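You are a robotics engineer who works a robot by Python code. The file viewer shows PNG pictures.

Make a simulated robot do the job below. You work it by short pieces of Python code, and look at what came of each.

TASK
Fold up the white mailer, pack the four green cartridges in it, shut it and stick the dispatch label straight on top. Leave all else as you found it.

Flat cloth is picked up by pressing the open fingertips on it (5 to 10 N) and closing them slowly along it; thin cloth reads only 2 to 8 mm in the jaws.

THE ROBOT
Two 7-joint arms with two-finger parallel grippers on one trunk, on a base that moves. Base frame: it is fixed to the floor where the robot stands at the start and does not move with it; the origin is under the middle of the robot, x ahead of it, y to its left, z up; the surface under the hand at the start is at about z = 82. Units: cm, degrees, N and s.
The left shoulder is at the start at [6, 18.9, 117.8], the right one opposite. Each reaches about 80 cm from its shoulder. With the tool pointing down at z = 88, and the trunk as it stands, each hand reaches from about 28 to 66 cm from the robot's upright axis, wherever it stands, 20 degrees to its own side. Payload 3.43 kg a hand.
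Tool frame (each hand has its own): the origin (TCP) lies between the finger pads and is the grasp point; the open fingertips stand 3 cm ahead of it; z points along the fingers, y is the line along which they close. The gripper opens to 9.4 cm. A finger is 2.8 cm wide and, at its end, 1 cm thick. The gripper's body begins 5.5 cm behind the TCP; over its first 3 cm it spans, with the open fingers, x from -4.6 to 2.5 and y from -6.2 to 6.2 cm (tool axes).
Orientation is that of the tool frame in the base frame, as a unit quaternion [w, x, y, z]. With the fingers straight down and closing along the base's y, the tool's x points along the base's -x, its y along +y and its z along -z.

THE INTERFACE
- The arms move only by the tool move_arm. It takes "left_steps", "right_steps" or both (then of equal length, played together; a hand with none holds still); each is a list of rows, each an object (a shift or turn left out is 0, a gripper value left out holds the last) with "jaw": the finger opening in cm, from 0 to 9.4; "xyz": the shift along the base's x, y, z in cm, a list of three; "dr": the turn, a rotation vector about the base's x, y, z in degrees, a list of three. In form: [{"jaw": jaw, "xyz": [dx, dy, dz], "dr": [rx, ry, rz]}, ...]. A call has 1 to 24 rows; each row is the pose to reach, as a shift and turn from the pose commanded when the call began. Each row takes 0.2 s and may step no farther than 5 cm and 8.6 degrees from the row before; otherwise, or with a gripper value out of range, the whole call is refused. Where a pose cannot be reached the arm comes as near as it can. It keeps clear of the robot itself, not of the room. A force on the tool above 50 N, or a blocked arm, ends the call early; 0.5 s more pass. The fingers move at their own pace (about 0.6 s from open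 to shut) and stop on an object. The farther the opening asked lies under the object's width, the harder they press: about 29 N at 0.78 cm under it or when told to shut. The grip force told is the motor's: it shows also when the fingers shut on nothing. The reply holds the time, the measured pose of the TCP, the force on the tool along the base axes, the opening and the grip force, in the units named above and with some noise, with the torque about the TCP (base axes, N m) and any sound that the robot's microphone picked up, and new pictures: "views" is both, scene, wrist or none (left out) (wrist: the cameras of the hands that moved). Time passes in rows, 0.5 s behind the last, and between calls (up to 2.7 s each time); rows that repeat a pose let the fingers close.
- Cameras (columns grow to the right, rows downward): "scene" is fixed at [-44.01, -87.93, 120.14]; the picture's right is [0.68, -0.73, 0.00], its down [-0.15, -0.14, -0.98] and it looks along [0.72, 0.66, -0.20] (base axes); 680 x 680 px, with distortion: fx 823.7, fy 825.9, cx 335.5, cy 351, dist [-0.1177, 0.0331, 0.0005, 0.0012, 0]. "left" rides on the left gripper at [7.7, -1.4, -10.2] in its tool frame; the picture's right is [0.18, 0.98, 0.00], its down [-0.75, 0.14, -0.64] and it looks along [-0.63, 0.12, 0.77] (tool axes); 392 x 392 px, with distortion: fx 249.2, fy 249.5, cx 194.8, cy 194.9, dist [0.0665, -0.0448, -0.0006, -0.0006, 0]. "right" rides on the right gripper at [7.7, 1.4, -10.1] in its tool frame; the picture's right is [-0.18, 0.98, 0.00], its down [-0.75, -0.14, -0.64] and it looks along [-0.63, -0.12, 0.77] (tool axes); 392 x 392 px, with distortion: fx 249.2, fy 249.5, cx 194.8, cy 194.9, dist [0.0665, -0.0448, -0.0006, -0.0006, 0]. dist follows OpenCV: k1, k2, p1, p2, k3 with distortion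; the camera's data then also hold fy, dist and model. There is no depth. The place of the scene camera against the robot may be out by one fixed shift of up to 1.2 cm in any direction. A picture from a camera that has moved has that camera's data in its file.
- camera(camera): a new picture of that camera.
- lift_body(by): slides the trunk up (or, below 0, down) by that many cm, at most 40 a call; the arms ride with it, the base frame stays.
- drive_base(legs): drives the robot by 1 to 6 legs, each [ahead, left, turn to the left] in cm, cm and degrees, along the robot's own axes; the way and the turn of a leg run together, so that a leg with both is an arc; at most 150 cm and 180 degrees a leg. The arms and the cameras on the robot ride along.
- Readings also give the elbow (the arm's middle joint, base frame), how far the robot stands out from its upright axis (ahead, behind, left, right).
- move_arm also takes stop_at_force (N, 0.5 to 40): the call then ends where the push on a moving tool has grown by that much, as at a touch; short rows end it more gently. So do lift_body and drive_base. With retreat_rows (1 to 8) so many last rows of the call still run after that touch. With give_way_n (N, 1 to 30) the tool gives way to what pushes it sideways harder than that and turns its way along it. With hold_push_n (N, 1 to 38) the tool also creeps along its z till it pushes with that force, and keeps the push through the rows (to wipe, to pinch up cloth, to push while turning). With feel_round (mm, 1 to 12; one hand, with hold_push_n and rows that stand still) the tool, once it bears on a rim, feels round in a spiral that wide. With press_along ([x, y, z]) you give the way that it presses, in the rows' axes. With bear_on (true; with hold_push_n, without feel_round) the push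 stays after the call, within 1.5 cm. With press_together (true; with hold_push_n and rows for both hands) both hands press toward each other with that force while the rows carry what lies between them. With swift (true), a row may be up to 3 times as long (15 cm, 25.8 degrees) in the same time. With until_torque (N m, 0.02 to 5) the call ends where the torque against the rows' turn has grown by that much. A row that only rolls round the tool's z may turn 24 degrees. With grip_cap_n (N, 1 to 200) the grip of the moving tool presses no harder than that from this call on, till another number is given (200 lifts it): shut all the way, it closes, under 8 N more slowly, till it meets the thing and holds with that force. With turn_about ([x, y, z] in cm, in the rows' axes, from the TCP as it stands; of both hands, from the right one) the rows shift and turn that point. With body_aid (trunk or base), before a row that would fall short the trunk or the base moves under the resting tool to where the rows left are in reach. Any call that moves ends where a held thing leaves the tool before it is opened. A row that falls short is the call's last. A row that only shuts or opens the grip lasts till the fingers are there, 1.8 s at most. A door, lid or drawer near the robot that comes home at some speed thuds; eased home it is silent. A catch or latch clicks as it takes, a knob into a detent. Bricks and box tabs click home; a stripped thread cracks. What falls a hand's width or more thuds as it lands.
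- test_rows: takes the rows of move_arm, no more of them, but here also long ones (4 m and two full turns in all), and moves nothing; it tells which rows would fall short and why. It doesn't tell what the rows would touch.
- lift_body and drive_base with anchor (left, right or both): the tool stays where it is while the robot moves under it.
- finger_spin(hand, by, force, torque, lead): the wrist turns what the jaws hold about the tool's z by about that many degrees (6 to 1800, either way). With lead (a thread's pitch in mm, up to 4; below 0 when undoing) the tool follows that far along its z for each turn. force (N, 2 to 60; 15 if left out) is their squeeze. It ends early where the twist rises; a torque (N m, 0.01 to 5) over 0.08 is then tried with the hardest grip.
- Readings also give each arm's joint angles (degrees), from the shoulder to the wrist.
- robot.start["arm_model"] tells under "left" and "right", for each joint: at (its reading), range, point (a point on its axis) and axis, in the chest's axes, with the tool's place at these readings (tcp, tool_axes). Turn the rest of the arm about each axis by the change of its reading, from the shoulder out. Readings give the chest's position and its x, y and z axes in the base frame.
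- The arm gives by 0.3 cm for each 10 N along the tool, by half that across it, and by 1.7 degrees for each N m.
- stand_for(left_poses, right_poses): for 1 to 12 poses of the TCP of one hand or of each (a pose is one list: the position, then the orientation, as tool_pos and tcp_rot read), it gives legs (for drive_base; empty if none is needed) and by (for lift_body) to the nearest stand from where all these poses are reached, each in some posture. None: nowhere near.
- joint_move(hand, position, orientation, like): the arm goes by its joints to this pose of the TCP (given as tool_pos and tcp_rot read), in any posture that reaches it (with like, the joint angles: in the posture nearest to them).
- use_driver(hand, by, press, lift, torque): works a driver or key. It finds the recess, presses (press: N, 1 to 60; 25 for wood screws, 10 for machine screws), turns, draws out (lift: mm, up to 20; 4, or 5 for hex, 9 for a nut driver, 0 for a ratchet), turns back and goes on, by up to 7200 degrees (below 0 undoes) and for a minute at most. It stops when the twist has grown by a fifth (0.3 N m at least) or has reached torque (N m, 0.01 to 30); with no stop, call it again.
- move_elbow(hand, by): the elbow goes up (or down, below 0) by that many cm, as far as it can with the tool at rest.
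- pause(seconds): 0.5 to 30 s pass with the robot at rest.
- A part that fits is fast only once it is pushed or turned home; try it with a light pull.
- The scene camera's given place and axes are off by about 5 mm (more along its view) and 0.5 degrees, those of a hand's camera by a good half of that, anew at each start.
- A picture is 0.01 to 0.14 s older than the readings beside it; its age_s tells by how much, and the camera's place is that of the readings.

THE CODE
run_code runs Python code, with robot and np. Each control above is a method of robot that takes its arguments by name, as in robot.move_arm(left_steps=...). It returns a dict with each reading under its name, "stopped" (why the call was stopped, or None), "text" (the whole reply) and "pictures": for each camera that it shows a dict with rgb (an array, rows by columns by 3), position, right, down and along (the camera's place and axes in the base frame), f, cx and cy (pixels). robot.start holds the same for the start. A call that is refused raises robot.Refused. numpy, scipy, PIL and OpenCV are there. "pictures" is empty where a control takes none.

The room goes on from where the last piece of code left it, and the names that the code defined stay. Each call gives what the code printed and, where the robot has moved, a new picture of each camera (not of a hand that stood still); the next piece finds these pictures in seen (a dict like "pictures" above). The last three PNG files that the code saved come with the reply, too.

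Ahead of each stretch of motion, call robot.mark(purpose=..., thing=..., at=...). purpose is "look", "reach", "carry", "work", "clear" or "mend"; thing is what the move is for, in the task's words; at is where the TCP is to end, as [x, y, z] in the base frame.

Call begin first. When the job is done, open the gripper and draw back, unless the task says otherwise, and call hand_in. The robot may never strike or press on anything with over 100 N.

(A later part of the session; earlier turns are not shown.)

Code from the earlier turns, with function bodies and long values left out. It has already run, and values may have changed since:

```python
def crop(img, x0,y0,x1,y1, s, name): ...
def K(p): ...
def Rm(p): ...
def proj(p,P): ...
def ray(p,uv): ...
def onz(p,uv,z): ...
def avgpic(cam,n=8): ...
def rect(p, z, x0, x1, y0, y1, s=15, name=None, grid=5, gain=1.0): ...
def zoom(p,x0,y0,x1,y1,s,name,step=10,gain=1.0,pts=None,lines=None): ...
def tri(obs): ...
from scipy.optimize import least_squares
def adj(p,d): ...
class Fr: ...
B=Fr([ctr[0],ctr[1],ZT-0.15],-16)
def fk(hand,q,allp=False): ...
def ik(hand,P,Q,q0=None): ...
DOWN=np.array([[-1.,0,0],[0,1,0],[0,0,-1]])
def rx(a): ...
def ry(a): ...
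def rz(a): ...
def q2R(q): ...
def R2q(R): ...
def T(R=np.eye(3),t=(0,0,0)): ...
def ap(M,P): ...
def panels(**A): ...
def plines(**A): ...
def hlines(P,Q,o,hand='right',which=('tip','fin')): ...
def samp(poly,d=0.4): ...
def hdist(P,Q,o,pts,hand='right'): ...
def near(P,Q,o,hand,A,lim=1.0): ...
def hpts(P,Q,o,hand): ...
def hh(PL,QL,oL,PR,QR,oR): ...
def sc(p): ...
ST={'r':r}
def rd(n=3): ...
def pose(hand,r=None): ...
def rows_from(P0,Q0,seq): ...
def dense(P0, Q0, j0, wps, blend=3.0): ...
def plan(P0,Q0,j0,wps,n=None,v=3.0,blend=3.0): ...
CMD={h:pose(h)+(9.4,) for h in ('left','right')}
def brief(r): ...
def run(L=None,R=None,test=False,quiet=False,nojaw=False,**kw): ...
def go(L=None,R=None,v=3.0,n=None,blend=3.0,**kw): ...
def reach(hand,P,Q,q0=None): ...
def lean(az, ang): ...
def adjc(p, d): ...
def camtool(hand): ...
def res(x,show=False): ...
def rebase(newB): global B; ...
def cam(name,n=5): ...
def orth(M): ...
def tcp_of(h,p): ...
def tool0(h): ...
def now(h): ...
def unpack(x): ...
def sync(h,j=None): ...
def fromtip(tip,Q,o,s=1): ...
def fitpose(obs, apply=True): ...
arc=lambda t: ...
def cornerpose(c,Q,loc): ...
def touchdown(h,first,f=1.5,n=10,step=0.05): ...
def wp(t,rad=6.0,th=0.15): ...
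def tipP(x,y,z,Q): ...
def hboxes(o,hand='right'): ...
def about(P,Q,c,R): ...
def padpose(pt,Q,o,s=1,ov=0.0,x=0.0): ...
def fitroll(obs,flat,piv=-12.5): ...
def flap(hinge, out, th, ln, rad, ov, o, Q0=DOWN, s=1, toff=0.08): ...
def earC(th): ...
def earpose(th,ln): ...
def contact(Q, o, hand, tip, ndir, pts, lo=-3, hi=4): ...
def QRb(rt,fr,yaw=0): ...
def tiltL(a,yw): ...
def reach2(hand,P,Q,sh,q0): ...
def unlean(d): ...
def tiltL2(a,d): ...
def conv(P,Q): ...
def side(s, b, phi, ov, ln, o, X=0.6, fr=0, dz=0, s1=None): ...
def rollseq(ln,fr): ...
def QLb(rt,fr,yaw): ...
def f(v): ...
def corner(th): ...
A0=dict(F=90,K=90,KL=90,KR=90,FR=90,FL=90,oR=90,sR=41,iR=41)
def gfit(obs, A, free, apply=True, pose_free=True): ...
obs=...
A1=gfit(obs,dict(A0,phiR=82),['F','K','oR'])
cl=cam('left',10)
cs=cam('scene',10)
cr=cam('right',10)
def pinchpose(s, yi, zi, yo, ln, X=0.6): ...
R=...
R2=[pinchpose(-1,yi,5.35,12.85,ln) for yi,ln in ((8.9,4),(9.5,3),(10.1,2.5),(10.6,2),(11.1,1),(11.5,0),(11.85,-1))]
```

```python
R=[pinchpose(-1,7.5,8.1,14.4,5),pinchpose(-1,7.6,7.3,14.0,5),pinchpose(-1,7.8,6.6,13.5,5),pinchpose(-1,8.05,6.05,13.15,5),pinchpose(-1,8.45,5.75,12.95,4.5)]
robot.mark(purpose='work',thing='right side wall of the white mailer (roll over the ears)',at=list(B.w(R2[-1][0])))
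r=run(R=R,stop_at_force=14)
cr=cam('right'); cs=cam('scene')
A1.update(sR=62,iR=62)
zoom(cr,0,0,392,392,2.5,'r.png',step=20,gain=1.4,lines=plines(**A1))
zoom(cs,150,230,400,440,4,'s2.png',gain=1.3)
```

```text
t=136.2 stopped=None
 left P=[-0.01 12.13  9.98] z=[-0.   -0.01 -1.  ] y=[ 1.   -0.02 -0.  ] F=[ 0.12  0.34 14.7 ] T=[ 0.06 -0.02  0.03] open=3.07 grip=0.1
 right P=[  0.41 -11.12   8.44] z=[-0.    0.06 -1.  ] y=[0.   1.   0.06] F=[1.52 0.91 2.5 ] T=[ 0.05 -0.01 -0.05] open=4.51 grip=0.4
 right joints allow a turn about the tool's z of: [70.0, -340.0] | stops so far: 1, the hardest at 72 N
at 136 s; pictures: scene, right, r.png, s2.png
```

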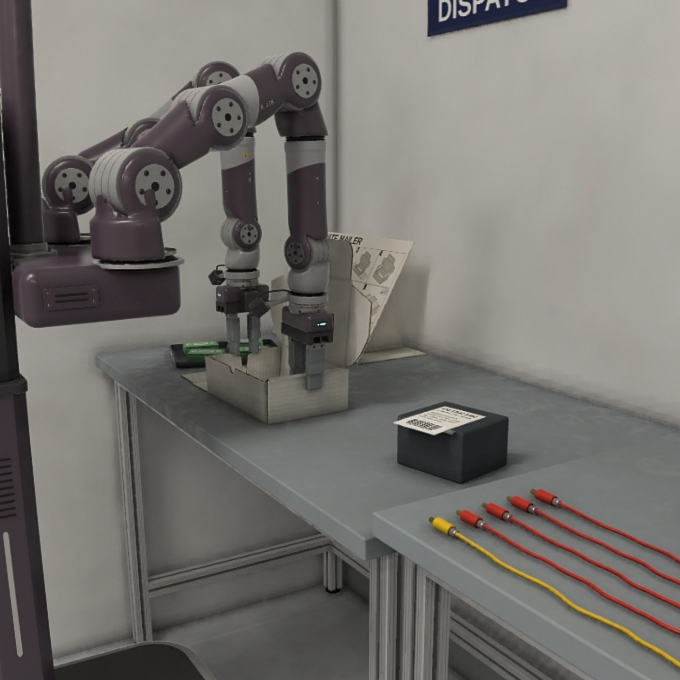

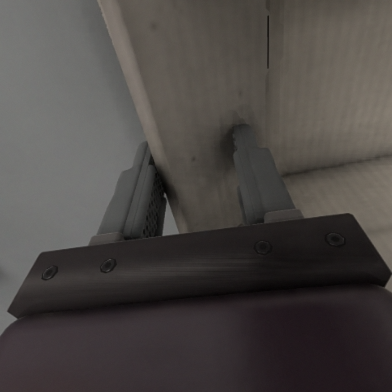

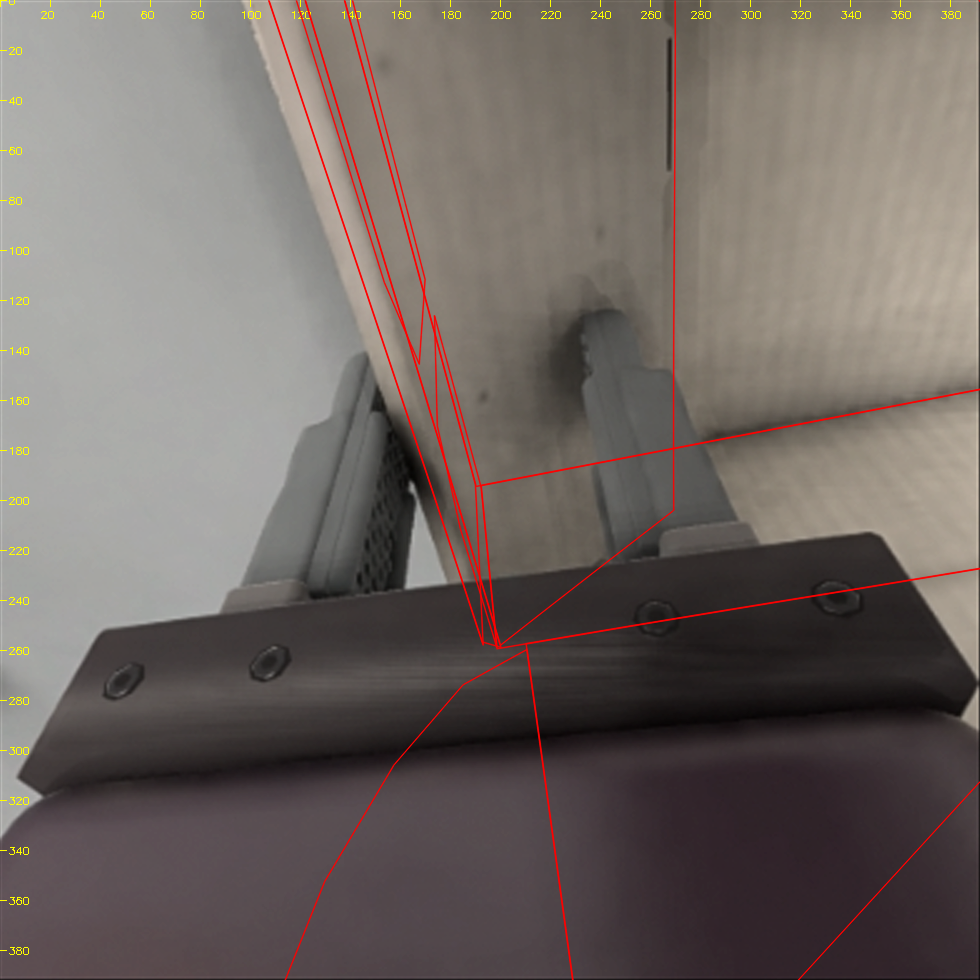

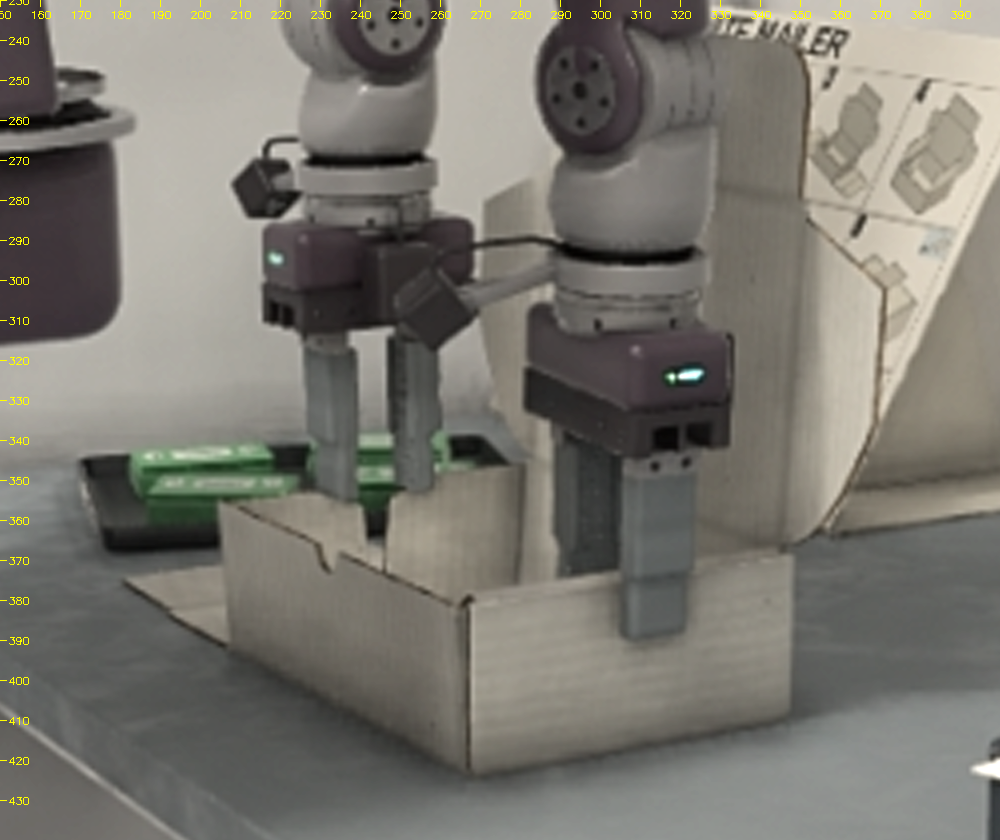

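```python
sync('right')
R2=[pinchpose(-1,yi,z,yo,ln) for yi,z,yo,ln in ((9.1,5.65,13.0,3.5),(9.6,5.6,12.9,3),(10.1,5.55,12.8,2),(10.6,5.5,12.75,1.5),(11.05,5.5,12.7,0.5),(11.45,5.5,12.7,0),(11.85,5.5,12.7,-0.5),(12.1,5.5,12.55,-1))]
for p in R2: print(p[0],p[2])
t=run(R=R2,test=True)
if 'every row' in t['text']:
    r=run(R=R2)
    cr=cam('right'); cs=cam('scene')
    A1.update(sR=90,iR=90,oR=90)
    zoom(cr,0,0,392,392,2.5,'r.png',step=20,gain=1.4,lines=plines(**A1))
    zoom(cs,150,230,400,440,4,'s2.png',gain=1.3)
```

```text
[  0.6  -11.23   8.53] 3.9072878795190995
[  0.6  -11.41   8.51] 3.30452874179314
[  0.6  -11.55   8.5 ] 2.7016457696068197
[  0.6  -11.75   8.47] 2.1507370038553666
[  0.6  -11.9    8.49] 1.6500628293364645
[  0.6  -12.07   8.5 ] 1.25
[  0.6  -12.25   8.5 ] 0.8500323666278761
[  0.6  -12.27   8.5 ] 0.4500685476197595
every row is in reach
t=137.8 stopped=None
 left P=[-0.   12.12  9.98] z=[-0.   -0.01 -1.  ] y=[ 1.   -0.02 -0.  ] F=[-1.8   0.16 13.2 ] T=[ 0.02 -0.06  0.01] open=3.07 grip=0.1
 right P=[  0.6  -12.07   8.39] z=[ 0.    0.01 -1.  ] y=[0.   1.   0.01] F=[-1.35 -0.76  0.7 ] T=[ 0.39  0.24 -0.02] open=1.35 grip=26.0
 right joints allow a turn about the tool's z of: [80.0, -340.0] | stops so far: 1, the hardest at 72 N
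at 138 s; pictures: scene, right, r.png, s2.png
```

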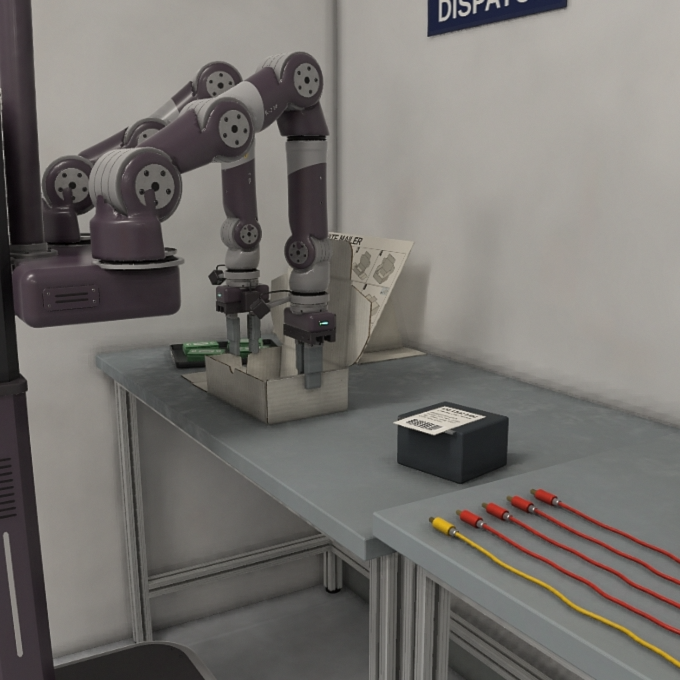

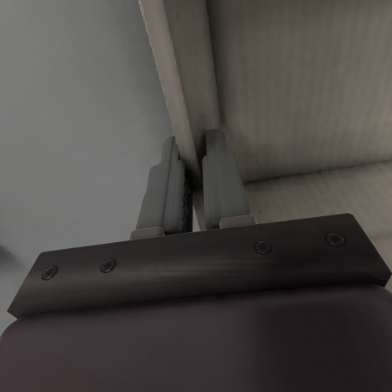

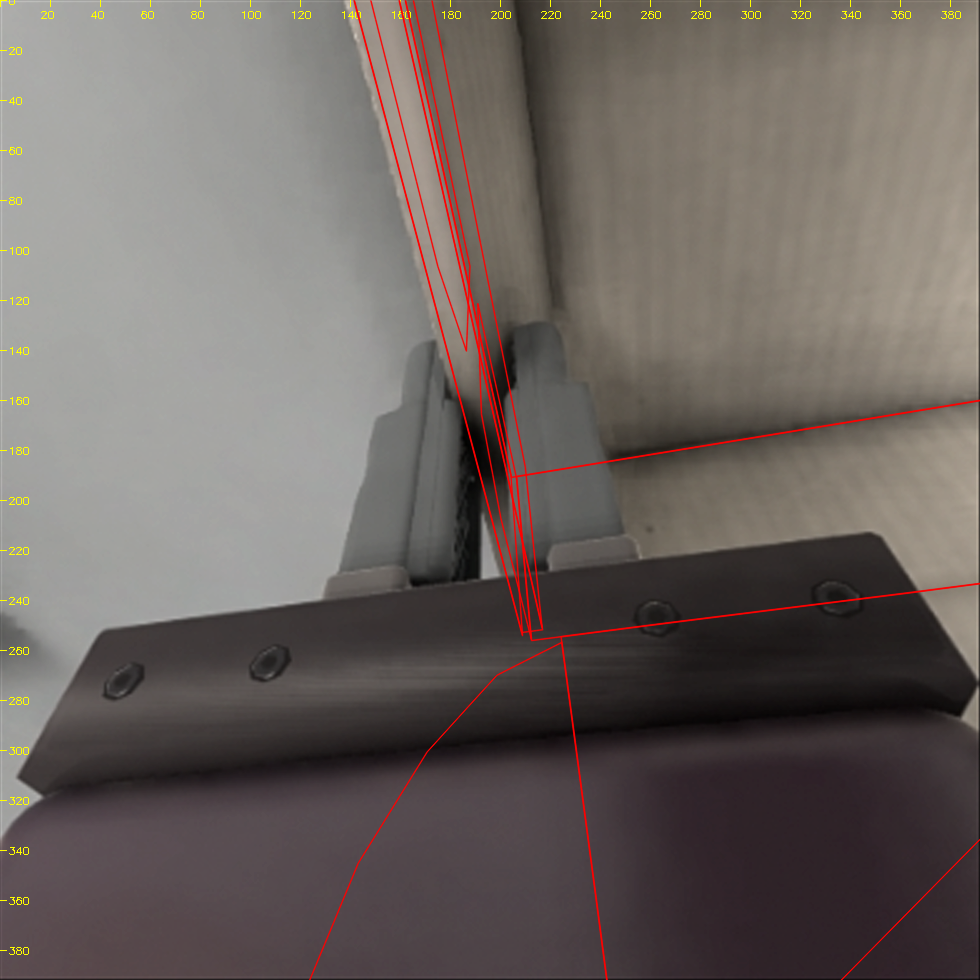

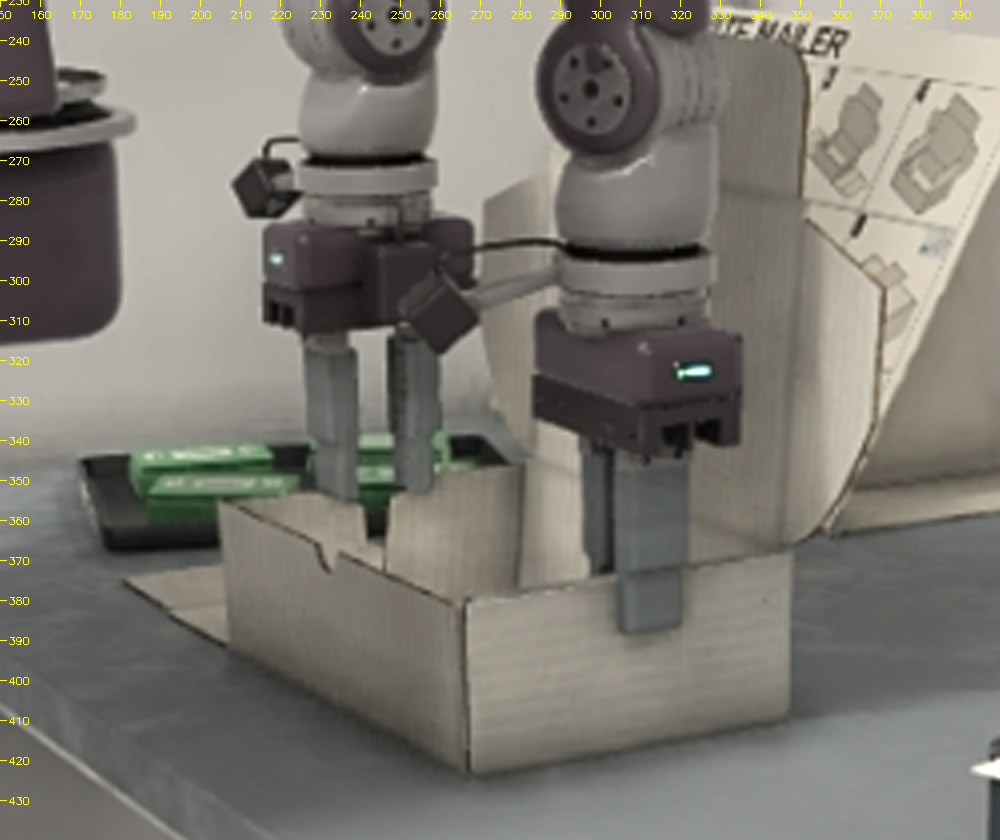

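```python
cr=cam('right',12); cs=cam('scene',12)
zoom(cr,125,0,265,200,5,'r.png',step=10,gain=2.2)
zoom(cs,255,365,290,395,25,'s2.png',gain=1.3,step=5)
for uv in [(206,0),(213,60),(220,120)]: print(uv,onz(cr,uv,0.4))
for uv in [(138,0),(164,0),(160,80),(180,80)]: print(uv,onz(cr,uv,7.7))
print(now('right'))
```

```text
(206, 0) [[-6.26 -9.98  0.4 ]]
(213, 60) [[ -3.14 -10.03   0.4 ]]
(220, 120) [[  1.02 -10.1    0.4 ]]
(138, 0) [[ -7.14 -12.61   7.7 ]]
(164, 0) [[ -6.97 -11.72   7.7 ]]
(160, 80) [[ -4.5 -12.6   7.7]]
(180, 80) [[ -4.34 -11.78   7.7 ]]
(array([  0.54, -11.96,   8.44]), array([[-1.  ,  0.  ,  0.  ],
       [ 0.  ,  1.  ,  0.02],
       [-0.  ,  0.02, -1.  ]]))
at 138 s; pictures: r.png, s2.png
```

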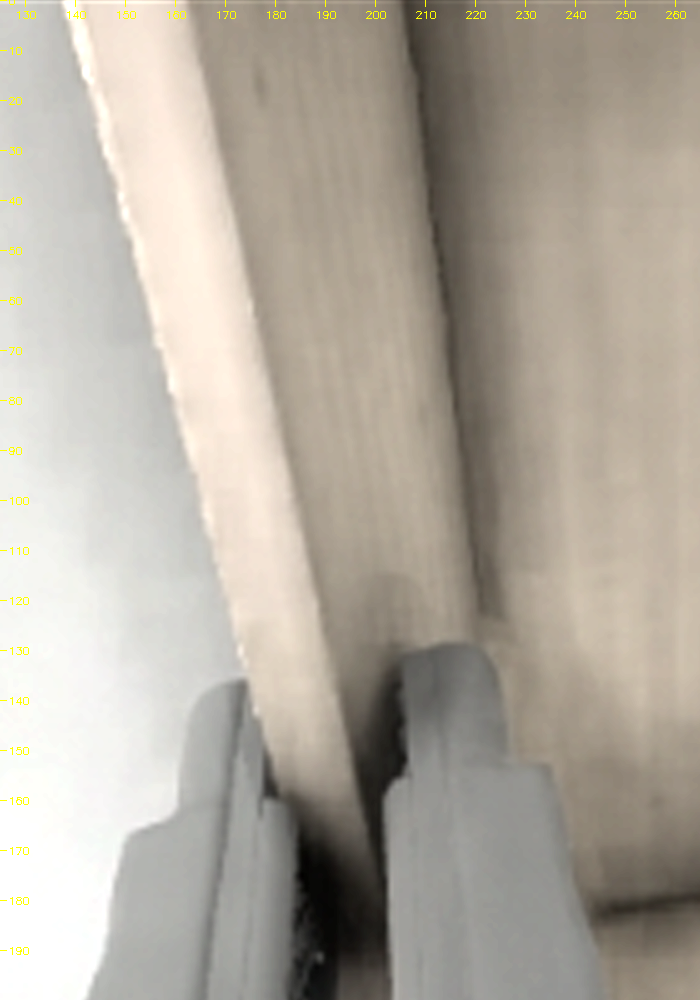

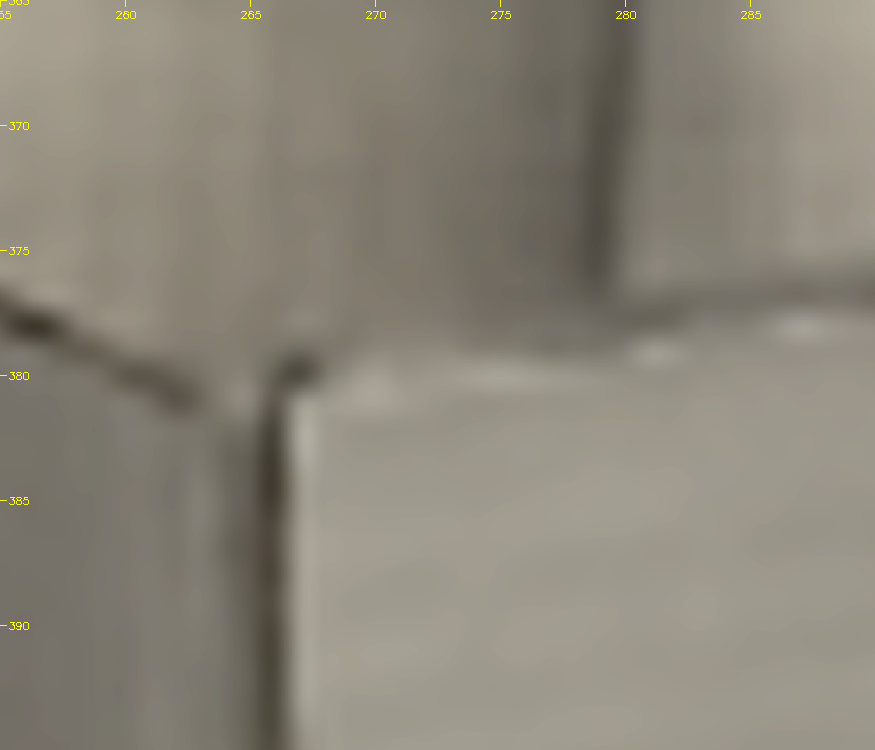

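```python
print(ST['r']['right_joint angles'])
def toppose(s,ytop,yi,zi,ln,X=0.6):
    # deep pinch: the outer finger's upper pad rests on the wall's top edge (ytop, 7.6); inner tip at (yi,zi); ln<0 leans into the box
    Q=lean(90*s,ln)@DOWN; u=s*Q[:,1]; ti=np.array([X,s*yi,zi])
    o=(np.array([X,s*ytop,7.6])-ti)@u+0.22
    return ti+u*o/2-Q@[0,0,3.],Q,o
sync('right')
S1=[pinchpose(-1,10.6,5.65,12.65,5),pinchpose(-1,10.2,5.8,12.65,10),pinchpose(-1,10.2,4.9,12.65,10),pinchpose(-1,10.2,4.0,12.7,8)]
S2=[toppose(-1,12.65,10.1,3.0,2),toppose(-1,12.65,10.0,2.2,-4),toppose(-1,12.65,10.1,1.8,-8)]
S3=[toppose(-1,12.65,y,z,-8) for y,z in ((10.6,1.9),(11.1,2.0),(11.6,2.1),(12.1,2.1))]
q=None
for p in S1+S2+S3:
    o=reach('right',p[0],p[1],q); print(p[0],round(p[2],2),o); 
run(R=S1+S2+S3,test=True)
```

```text
[-11.2, 59.8, -11.0, 130.5, -110.6, -0.9, 120.4]
[  0.6  -11.89   8.55] 2.06 (array([  -8.97,   52.16,    3.76,  122.59, -100.08,   -5.01,  107.44]), np.float64(0.005610703863150487))
[  0.6  -11.95   8.54] 2.49 (array([ -5.67,  52.69,   3.53, 122.92, -90.95,  -9.95,  95.03]), np.float64(0.005497339623254665))
[  0.6  -11.95   7.64] 2.49 (array([ -5.67,  50.53,  10.76, 118.06, -89.84,  -9.95,  93.9 ]), np.float64(0.005726691977934918))
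[  0.6  -11.87   6.8 ] 2.52 (array([ -7.08,  47.79,  18.35, 112.72, -92.86,  -7.95,  98.36]), np.float64(0.005964292765590069))
[  0.6  -11.51   5.95] 2.61 (array([ -11.54,   50.21,   16.41,  112.53, -105.35,   -2.02,  115.24]), np.float64(0.006001585166951989))
[  0.6  -11.41   5.31] 3.24 (array([-15.45,  66.34, -11.6 , 126.36, -92.31,   3.91, 106.12]), np.float64(0.010321658186172677))
[  0.6  -11.44   5.02] 3.55 (array([-17.8 ,  67.2 , -11.56, 125.1 , -79.16,   7.85,  95.35]), np.float64(0.00881093450497856))
[  0.6  -11.69   5.08] 3.04 (array([-17.39,  67.06, -11.54, 125.31, -80.17,   7.84,  95.95]), np.float64(0.008591050207907382))
[  0.6  -11.94   5.15] 2.53 (array([-16.97,  66.91, -11.52, 125.51, -81.16,   7.83,  96.52]), np.float64(0.008371961923892167))
[  0.6  -12.19   5.21] 2.03 (array([-16.55,  66.77, -11.5 , 125.71, -82.12,   7.83,  97.06]), np.float64(0.00815470322086066))
[  0.6  -12.44   5.18] 1.53 (array([-16.11,  66.8 , -11.46, 125.79, -83.7 ,   7.82,  98.22]), np.float64(0.0077601704958838525))
every row is in reach
at 138 s; pictures: scene
```

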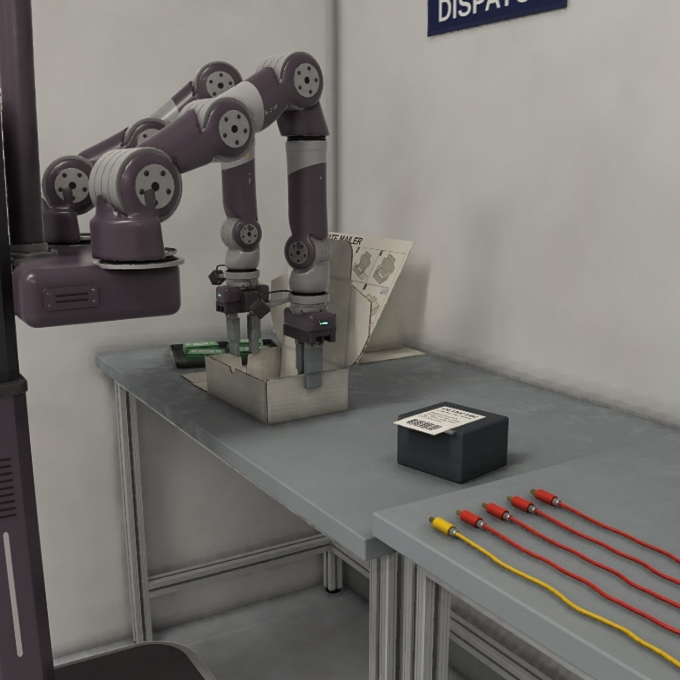

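```python
S1=[pinchpose(-1,10.6,5.75,12.6,6),pinchpose(-1,10.2,5.8,12.55,11),pinchpose(-1,10.2,4.9,12.55,11),pinchpose(-1,10.2,4.0,12.65,8)]
S2=[toppose(-1,12.6,10.0,3.0,2),toppose(-1,12.6,9.9,2.2,-4),toppose(-1,12.6,9.9,1.9,-8)]
seq=S1+S2
# no jaw changes under 0.3 cm
js=[2.0,2.4,2.4,2.4,2.7,3.3,3.7]
seq=[(p[0],p[1],j) for p,j in zip(seq,js)]
print([round(p[2],2) for p in S1+S2])
robot.mark(purpose='work',thing='right inner wall of the white mailer (press out against the ears)',at=list(B.w(S3[-1][0])))
r=run(R=seq,stop_at_force=15)
cr=cam('right'); cs=cam('scene')
A1.update(sR=83,iR=83,oR=90)
zoom(cr,0,0,392,392,2.5,'r.png',step=20,gain=1.6,lines=plines(**A1))
zoom(cs,150,230,400,440,4,'s2.png',gain=1.3)
```

```text
[np.float64(2.01), np.float64(2.39), np.float64(2.39), np.float64(2.47), np.float64(2.66), np.float64(3.29), np.float64(3.69)]
t=140.2 stopped=None
 left P=[ 0.01 12.13  9.96] z=[ 0. -0. -1.] y=[ 1.   -0.01  0.  ] F=[-0.68 -0.17 14.4 ] T=[ 0.07 -0.06  0.05] open=3.06 grip=0.1
 right P=[  0.53 -11.6    5.  ] z=[ 0.   -0.15 -0.99] y=[ 0.    0.99 -0.15] F=[ 0.85 -0.5   0.1 ] T=[ 0.03 -0.01  0.  ] open=3.76 grip=1.1
 right joints allow a turn about the tool's z of: [130.0, -270.0] | stops so far: 1, the hardest at 72 N
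at 140 s; pictures: scene, right, r.png, s2.png
```

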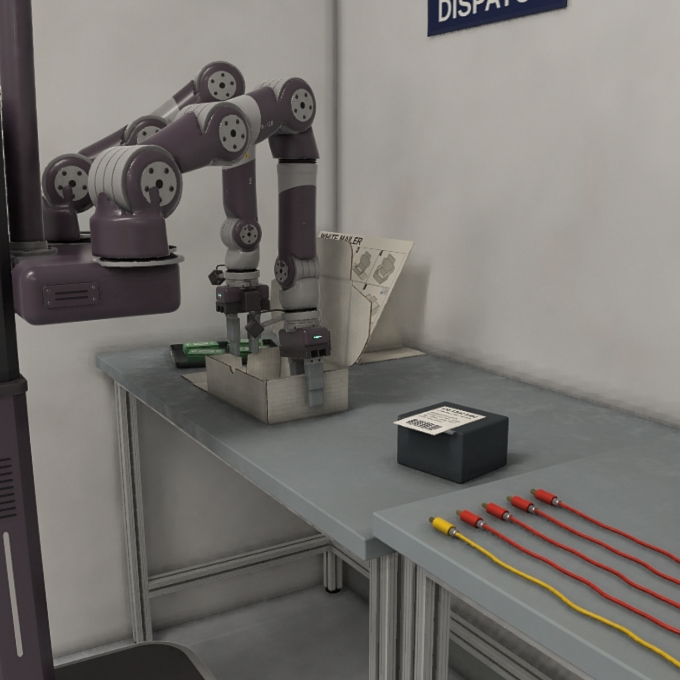

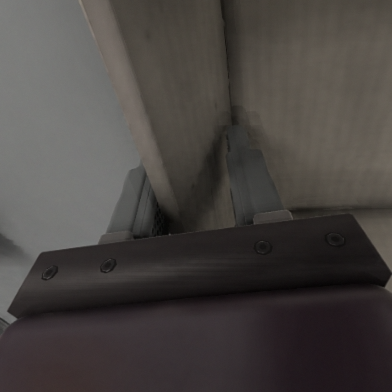

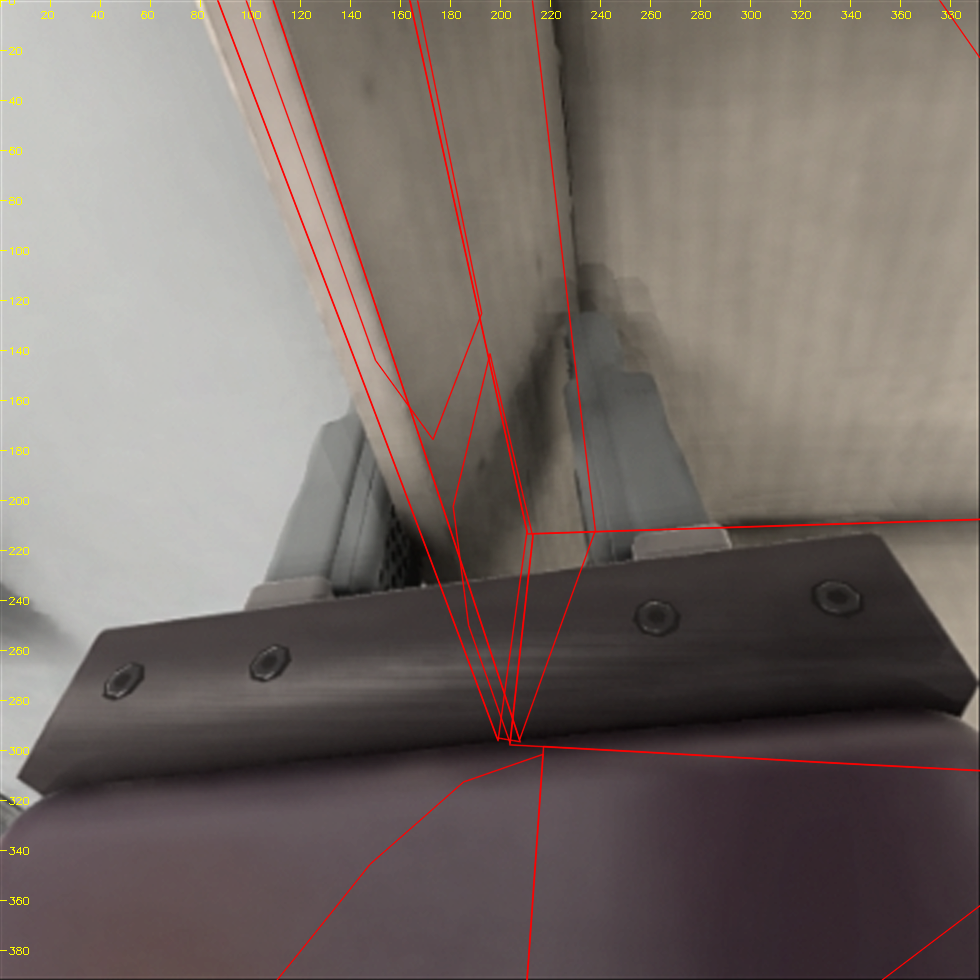

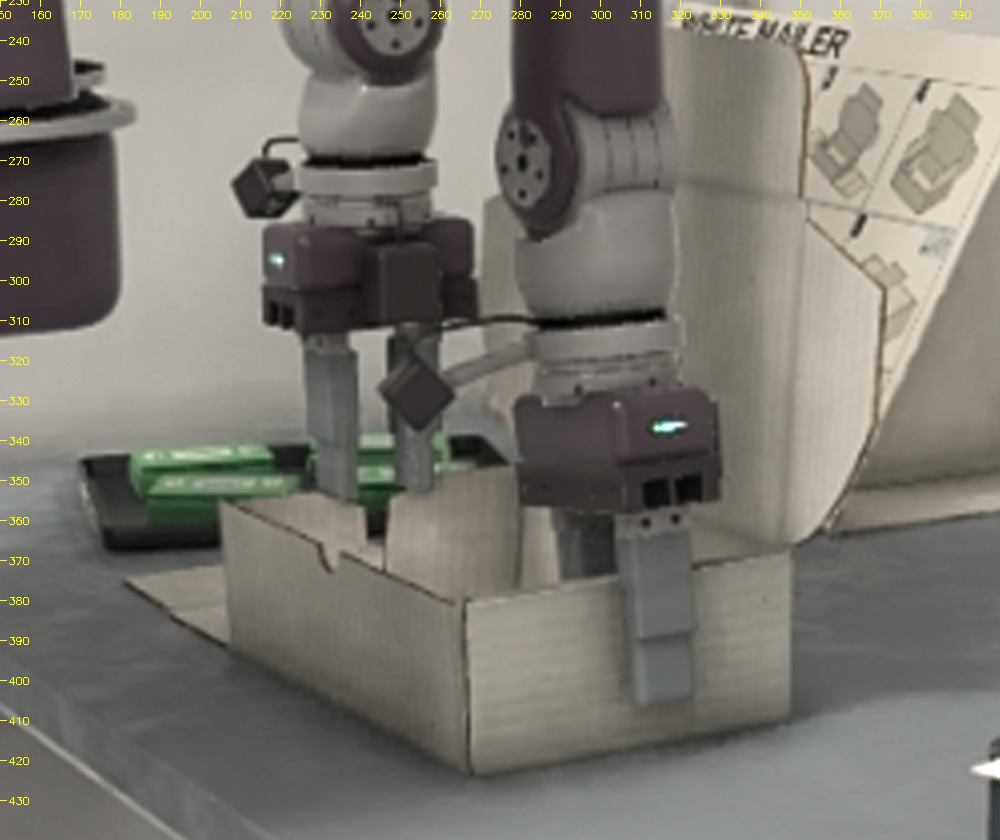

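```python
sync('right')
S3=[toppose(-1,yt,y,z,-8) for yt,y,z in ((12.65,10.4,1.85),(12.6,10.85,1.95),(12.6,11.3,2.05),(12.6,11.75,2.1),(12.6,12.15,2.1))]
print([round(p[2],2) for p in S3])
PL,QL,jL=CMD['left']
L=[(PL+[0,0,-0.22],QL,None)]*len(S3)
r=run(L=L,R=S3)
cr=cam('right'); cs=cam('scene')
A1.update(sR=90,iR=90,oR=90)
zoom(cr,0,0,392,392,2.5,'r.png',step=20,gain=1.6,lines=plines(**A1))
zoom(cs,150,230,400,440,4,'s2.png',gain=1.3)
```

```text
[np.float64(3.25), np.float64(2.74), np.float64(2.28), np.float64(1.83), np.float64(1.43)]
t=141.5 stopped=None
 left P=[ 0.08 12.15  9.92] z=[ 0. -0. -1.] y=[ 1.   -0.01  0.  ] F=[ 0.3  -1.57 18.1 ] T=[0.04 0.   0.02] open=3.03 grip=0.1
 right P=[  0.71 -12.31   5.26] z=[-0.01 -0.12 -0.99] y=[-0.    0.99 -0.12] F=[-2.39  1.66  2.7 ] T=[ 0.67 -0.13  0.06] open=1.69 grip=11.7
 left joints allow a turn about the tool's z of: [260.0, -360.0] | right joints allow a turn about the tool's z of: [140.0, -270.0] | stops so far: 1, the hardest at 72 N
at 141 s; pictures: scene, right, r.png, s2.png
```

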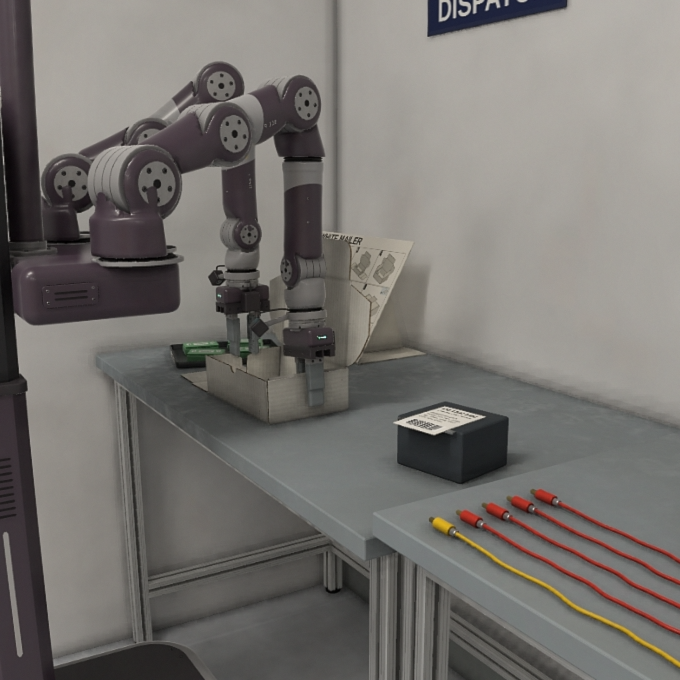

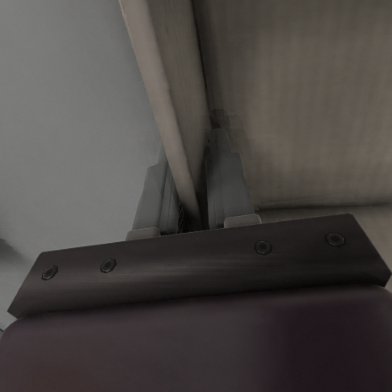

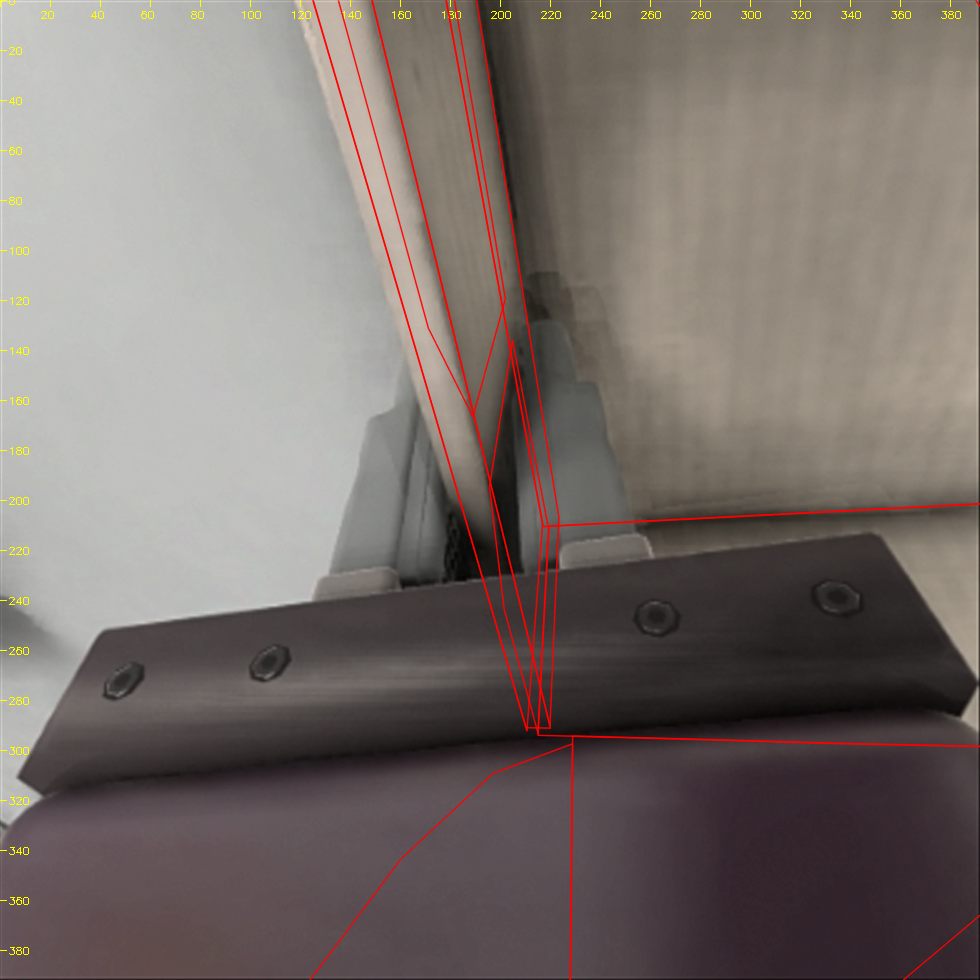

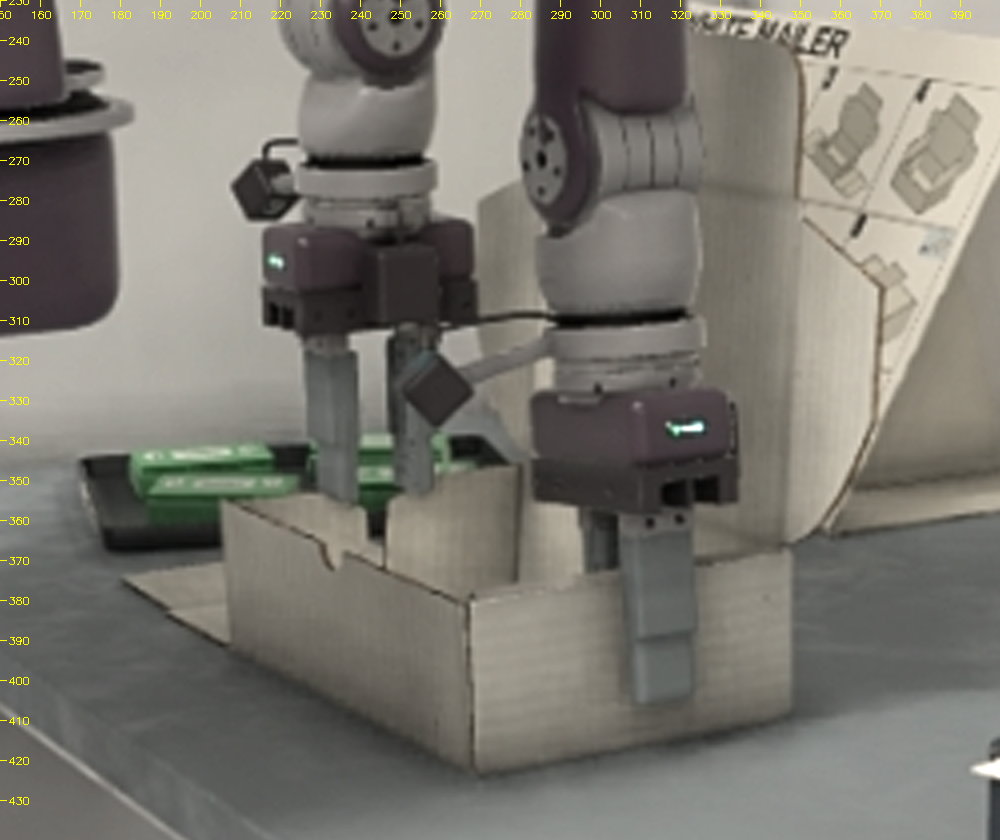

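```python
print(ST['r']['text'])
cr=cam('right',15); cl=cam('left',8)
zoom(cr,150,0,260,150,7,'r.png',step=10,gain=3.0)
for uv in [(192,0),(200,60),(208,110)]: print(uv,onz(cr,uv,0.3))
zoom(cl,30,0,350,210,3.5,'l.png',step=10,gain=1.5,lines=plines(**A1))
print(now('right'))
```

```text
time_s: 141.5
left_tool_pos: [59.02, 32.39, 87.95]
left_tcp_rot: [0.003, 0.795, 0.607, 0.0]
left_wrist_force: [-0.1, -1.6, 18.1]
left_ft_torque: [0.04, -0.01, 0.02]
left_opening: 3.03
left_grip_force: 0.1
left_joint angles: [-13.2, 65.3, -26.9, 140.7, -163.6, -0.6, 87.6]
left_elbow: [55.37, 34.29, 135.47]
right_tool_pos: [53.52, 8.55, 83.29]
right_tcp_rot: [-0.011, 0.125, 0.99, -0.06]
right_wrist_force: [-1.9, 2.2, 2.7]
right_ft_torque: [0.62, -0.29, 0.06]
right_opening: 1.69
right_grip_force: 11.7
right_joint angles: [-15.5, 63.8, -4.9, 121.7, -78.5, 6.7, 92.2]
right_elbow: [51.02, 10.84, 130.91]
left joints allow a turn about the tool's z of: [260.0, -360.0]
right joints allow a turn about the tool's z of: [140.0, -270.0]
trunk travel left (down, up): [-75.7, 23.3]
robot x, y, heading: [20.92, 31.23, -16.1]
stands out: [43.7, 24.5, 26.7, 27.0]
chest position: [21.1, 31.02, 118.53]
chest axes: [[0.9607, -0.2776, -0.0002], [0.2776, 0.9607, 0.0002], [0.0002, -0.0002, 1.0]]
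stops so far: 1, the hardest at 72 N
(192, 0) [[ -6.41 -11.8    0.3 ]]
(200, 60) [[ -3.81 -11.87   0.3 ]]
(208, 110) [[ -1.   -11.86   0.3 ]]
(array([  0.75, -12.27,   5.39]), array([[-1.  , -0.  , -0.01],
       [-0.  ,  0.99, -0.12],
       [ 0.01, -0.12, -0.99]]))
at 141 s; pictures: r.png, l.png
```

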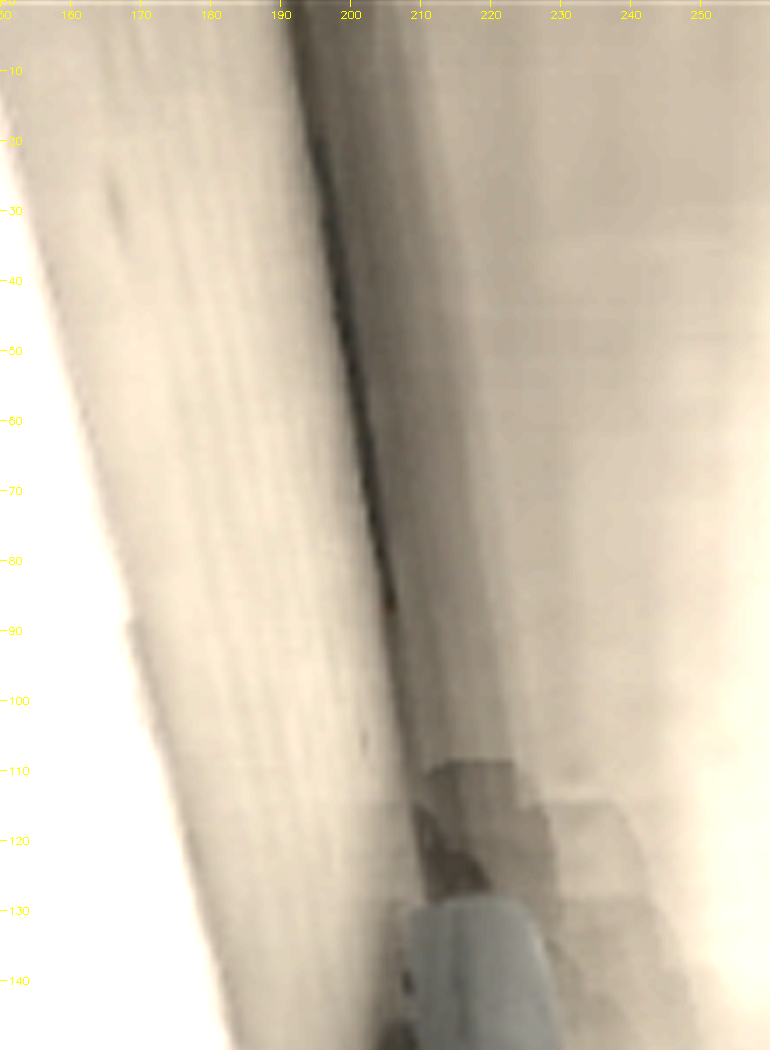

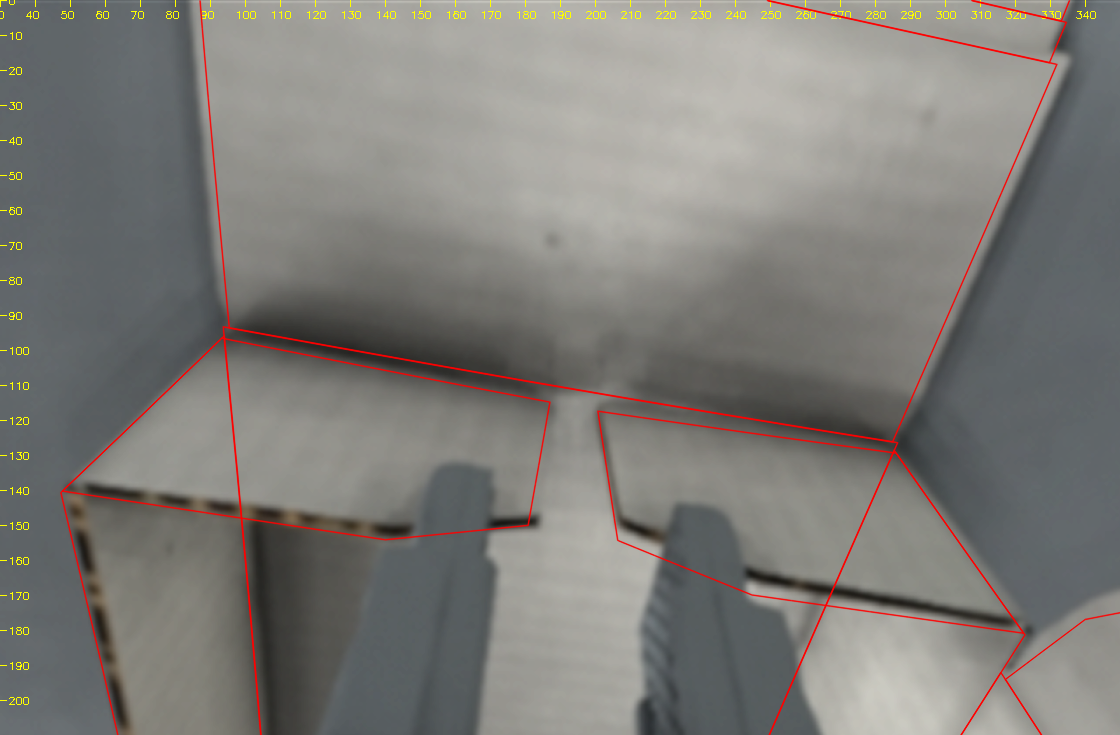

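```python
P,Q,j=CMD['right']
R=[(P+[0,0,-d],Q,1.1) for d in (0.1,0.3,0.5,0.7,0.9)]
r=run(R=R,stop_at_force=26)
print([l for l in r['text'].split('\n') if 'ound' in l or 'click' in l or 'heard' in l])
cr=cam('right',10)
zoom(cr,110,0,260,200,5,'r.png',step=10,gain=3.0)
```

```text
t=142.8 stopped=None
 left P=[ 0.06 12.22  9.93] z=[ 0.01 -0.   -1.  ] y=[ 1.   -0.01  0.01] F=[ 0.78 -0.21 20.3 ] T=[ 0.04 -0.02 -0.01] open=3.02 grip=0.0
 right P=[  0.86 -12.28   5.07] z=[ 0.   -0.11 -0.99] y=[-0.    0.99 -0.11] F=[ 0.21  1.6  22.8 ] T=[ 1.03 -0.    0.01] open=1.66 grip=16.9
 right joints allow a turn about the tool's z of: [140.0, -270.0] | stops so far: 1, the hardest at 72 N
[]
at 143 s; pictures: scene, r.png
```

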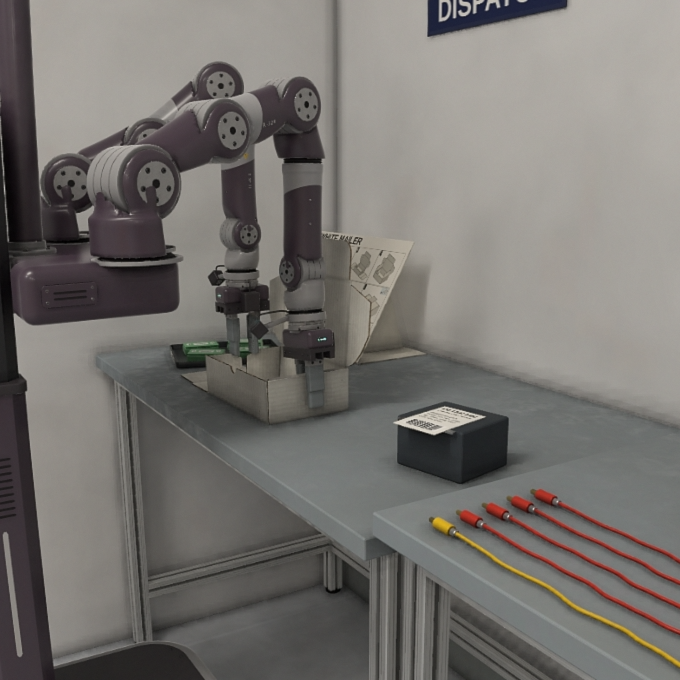

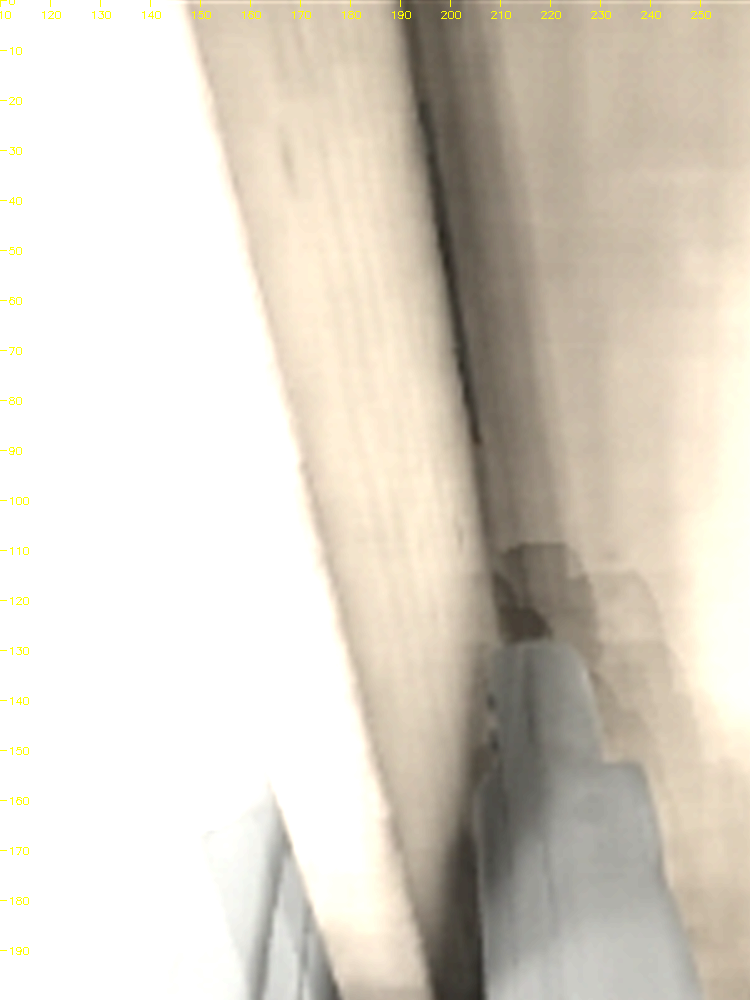

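```python
print(CMD['right'][0],now('right')[0])
P,Q,j=CMD['right']
R=[(P+[0,0,-d],Q,1.42) for d in (0.1,0.25,0.4,0.55,0.7)]
r=run(R=R,stop_at_force=16)
cr=cam('right',10)
zoom(cr,110,0,260,200,5,'r.png',step=10,gain=3.0)
```

```text
[  0.86 -12.28   5.07] [  0.67 -12.34   5.07]
t=144.1 stopped=None
 left P=[ 0.06 12.23  9.93] z=[ 0.01 -0.   -1.  ] y=[ 1.   -0.01  0.01] F=[ 1.31  0.54 19.4 ] T=[ 0.09 -0.05  0.01] open=3.01 grip=0.1
 right P=[  0.76 -12.42   4.1 ] z=[-0.   -0.11 -0.99] y=[-0.    0.99 -0.11] F=[-1.18 -1.03 16.6 ] T=[ 0.82 -0.01 -0.02] open=1.77 grip=12.3
 right joints allow a turn about the tool's z of: [140.0, -280.0] | stops so far: 1, the hardest at 72 N
at 144 s; pictures: scene, right, r.png
```

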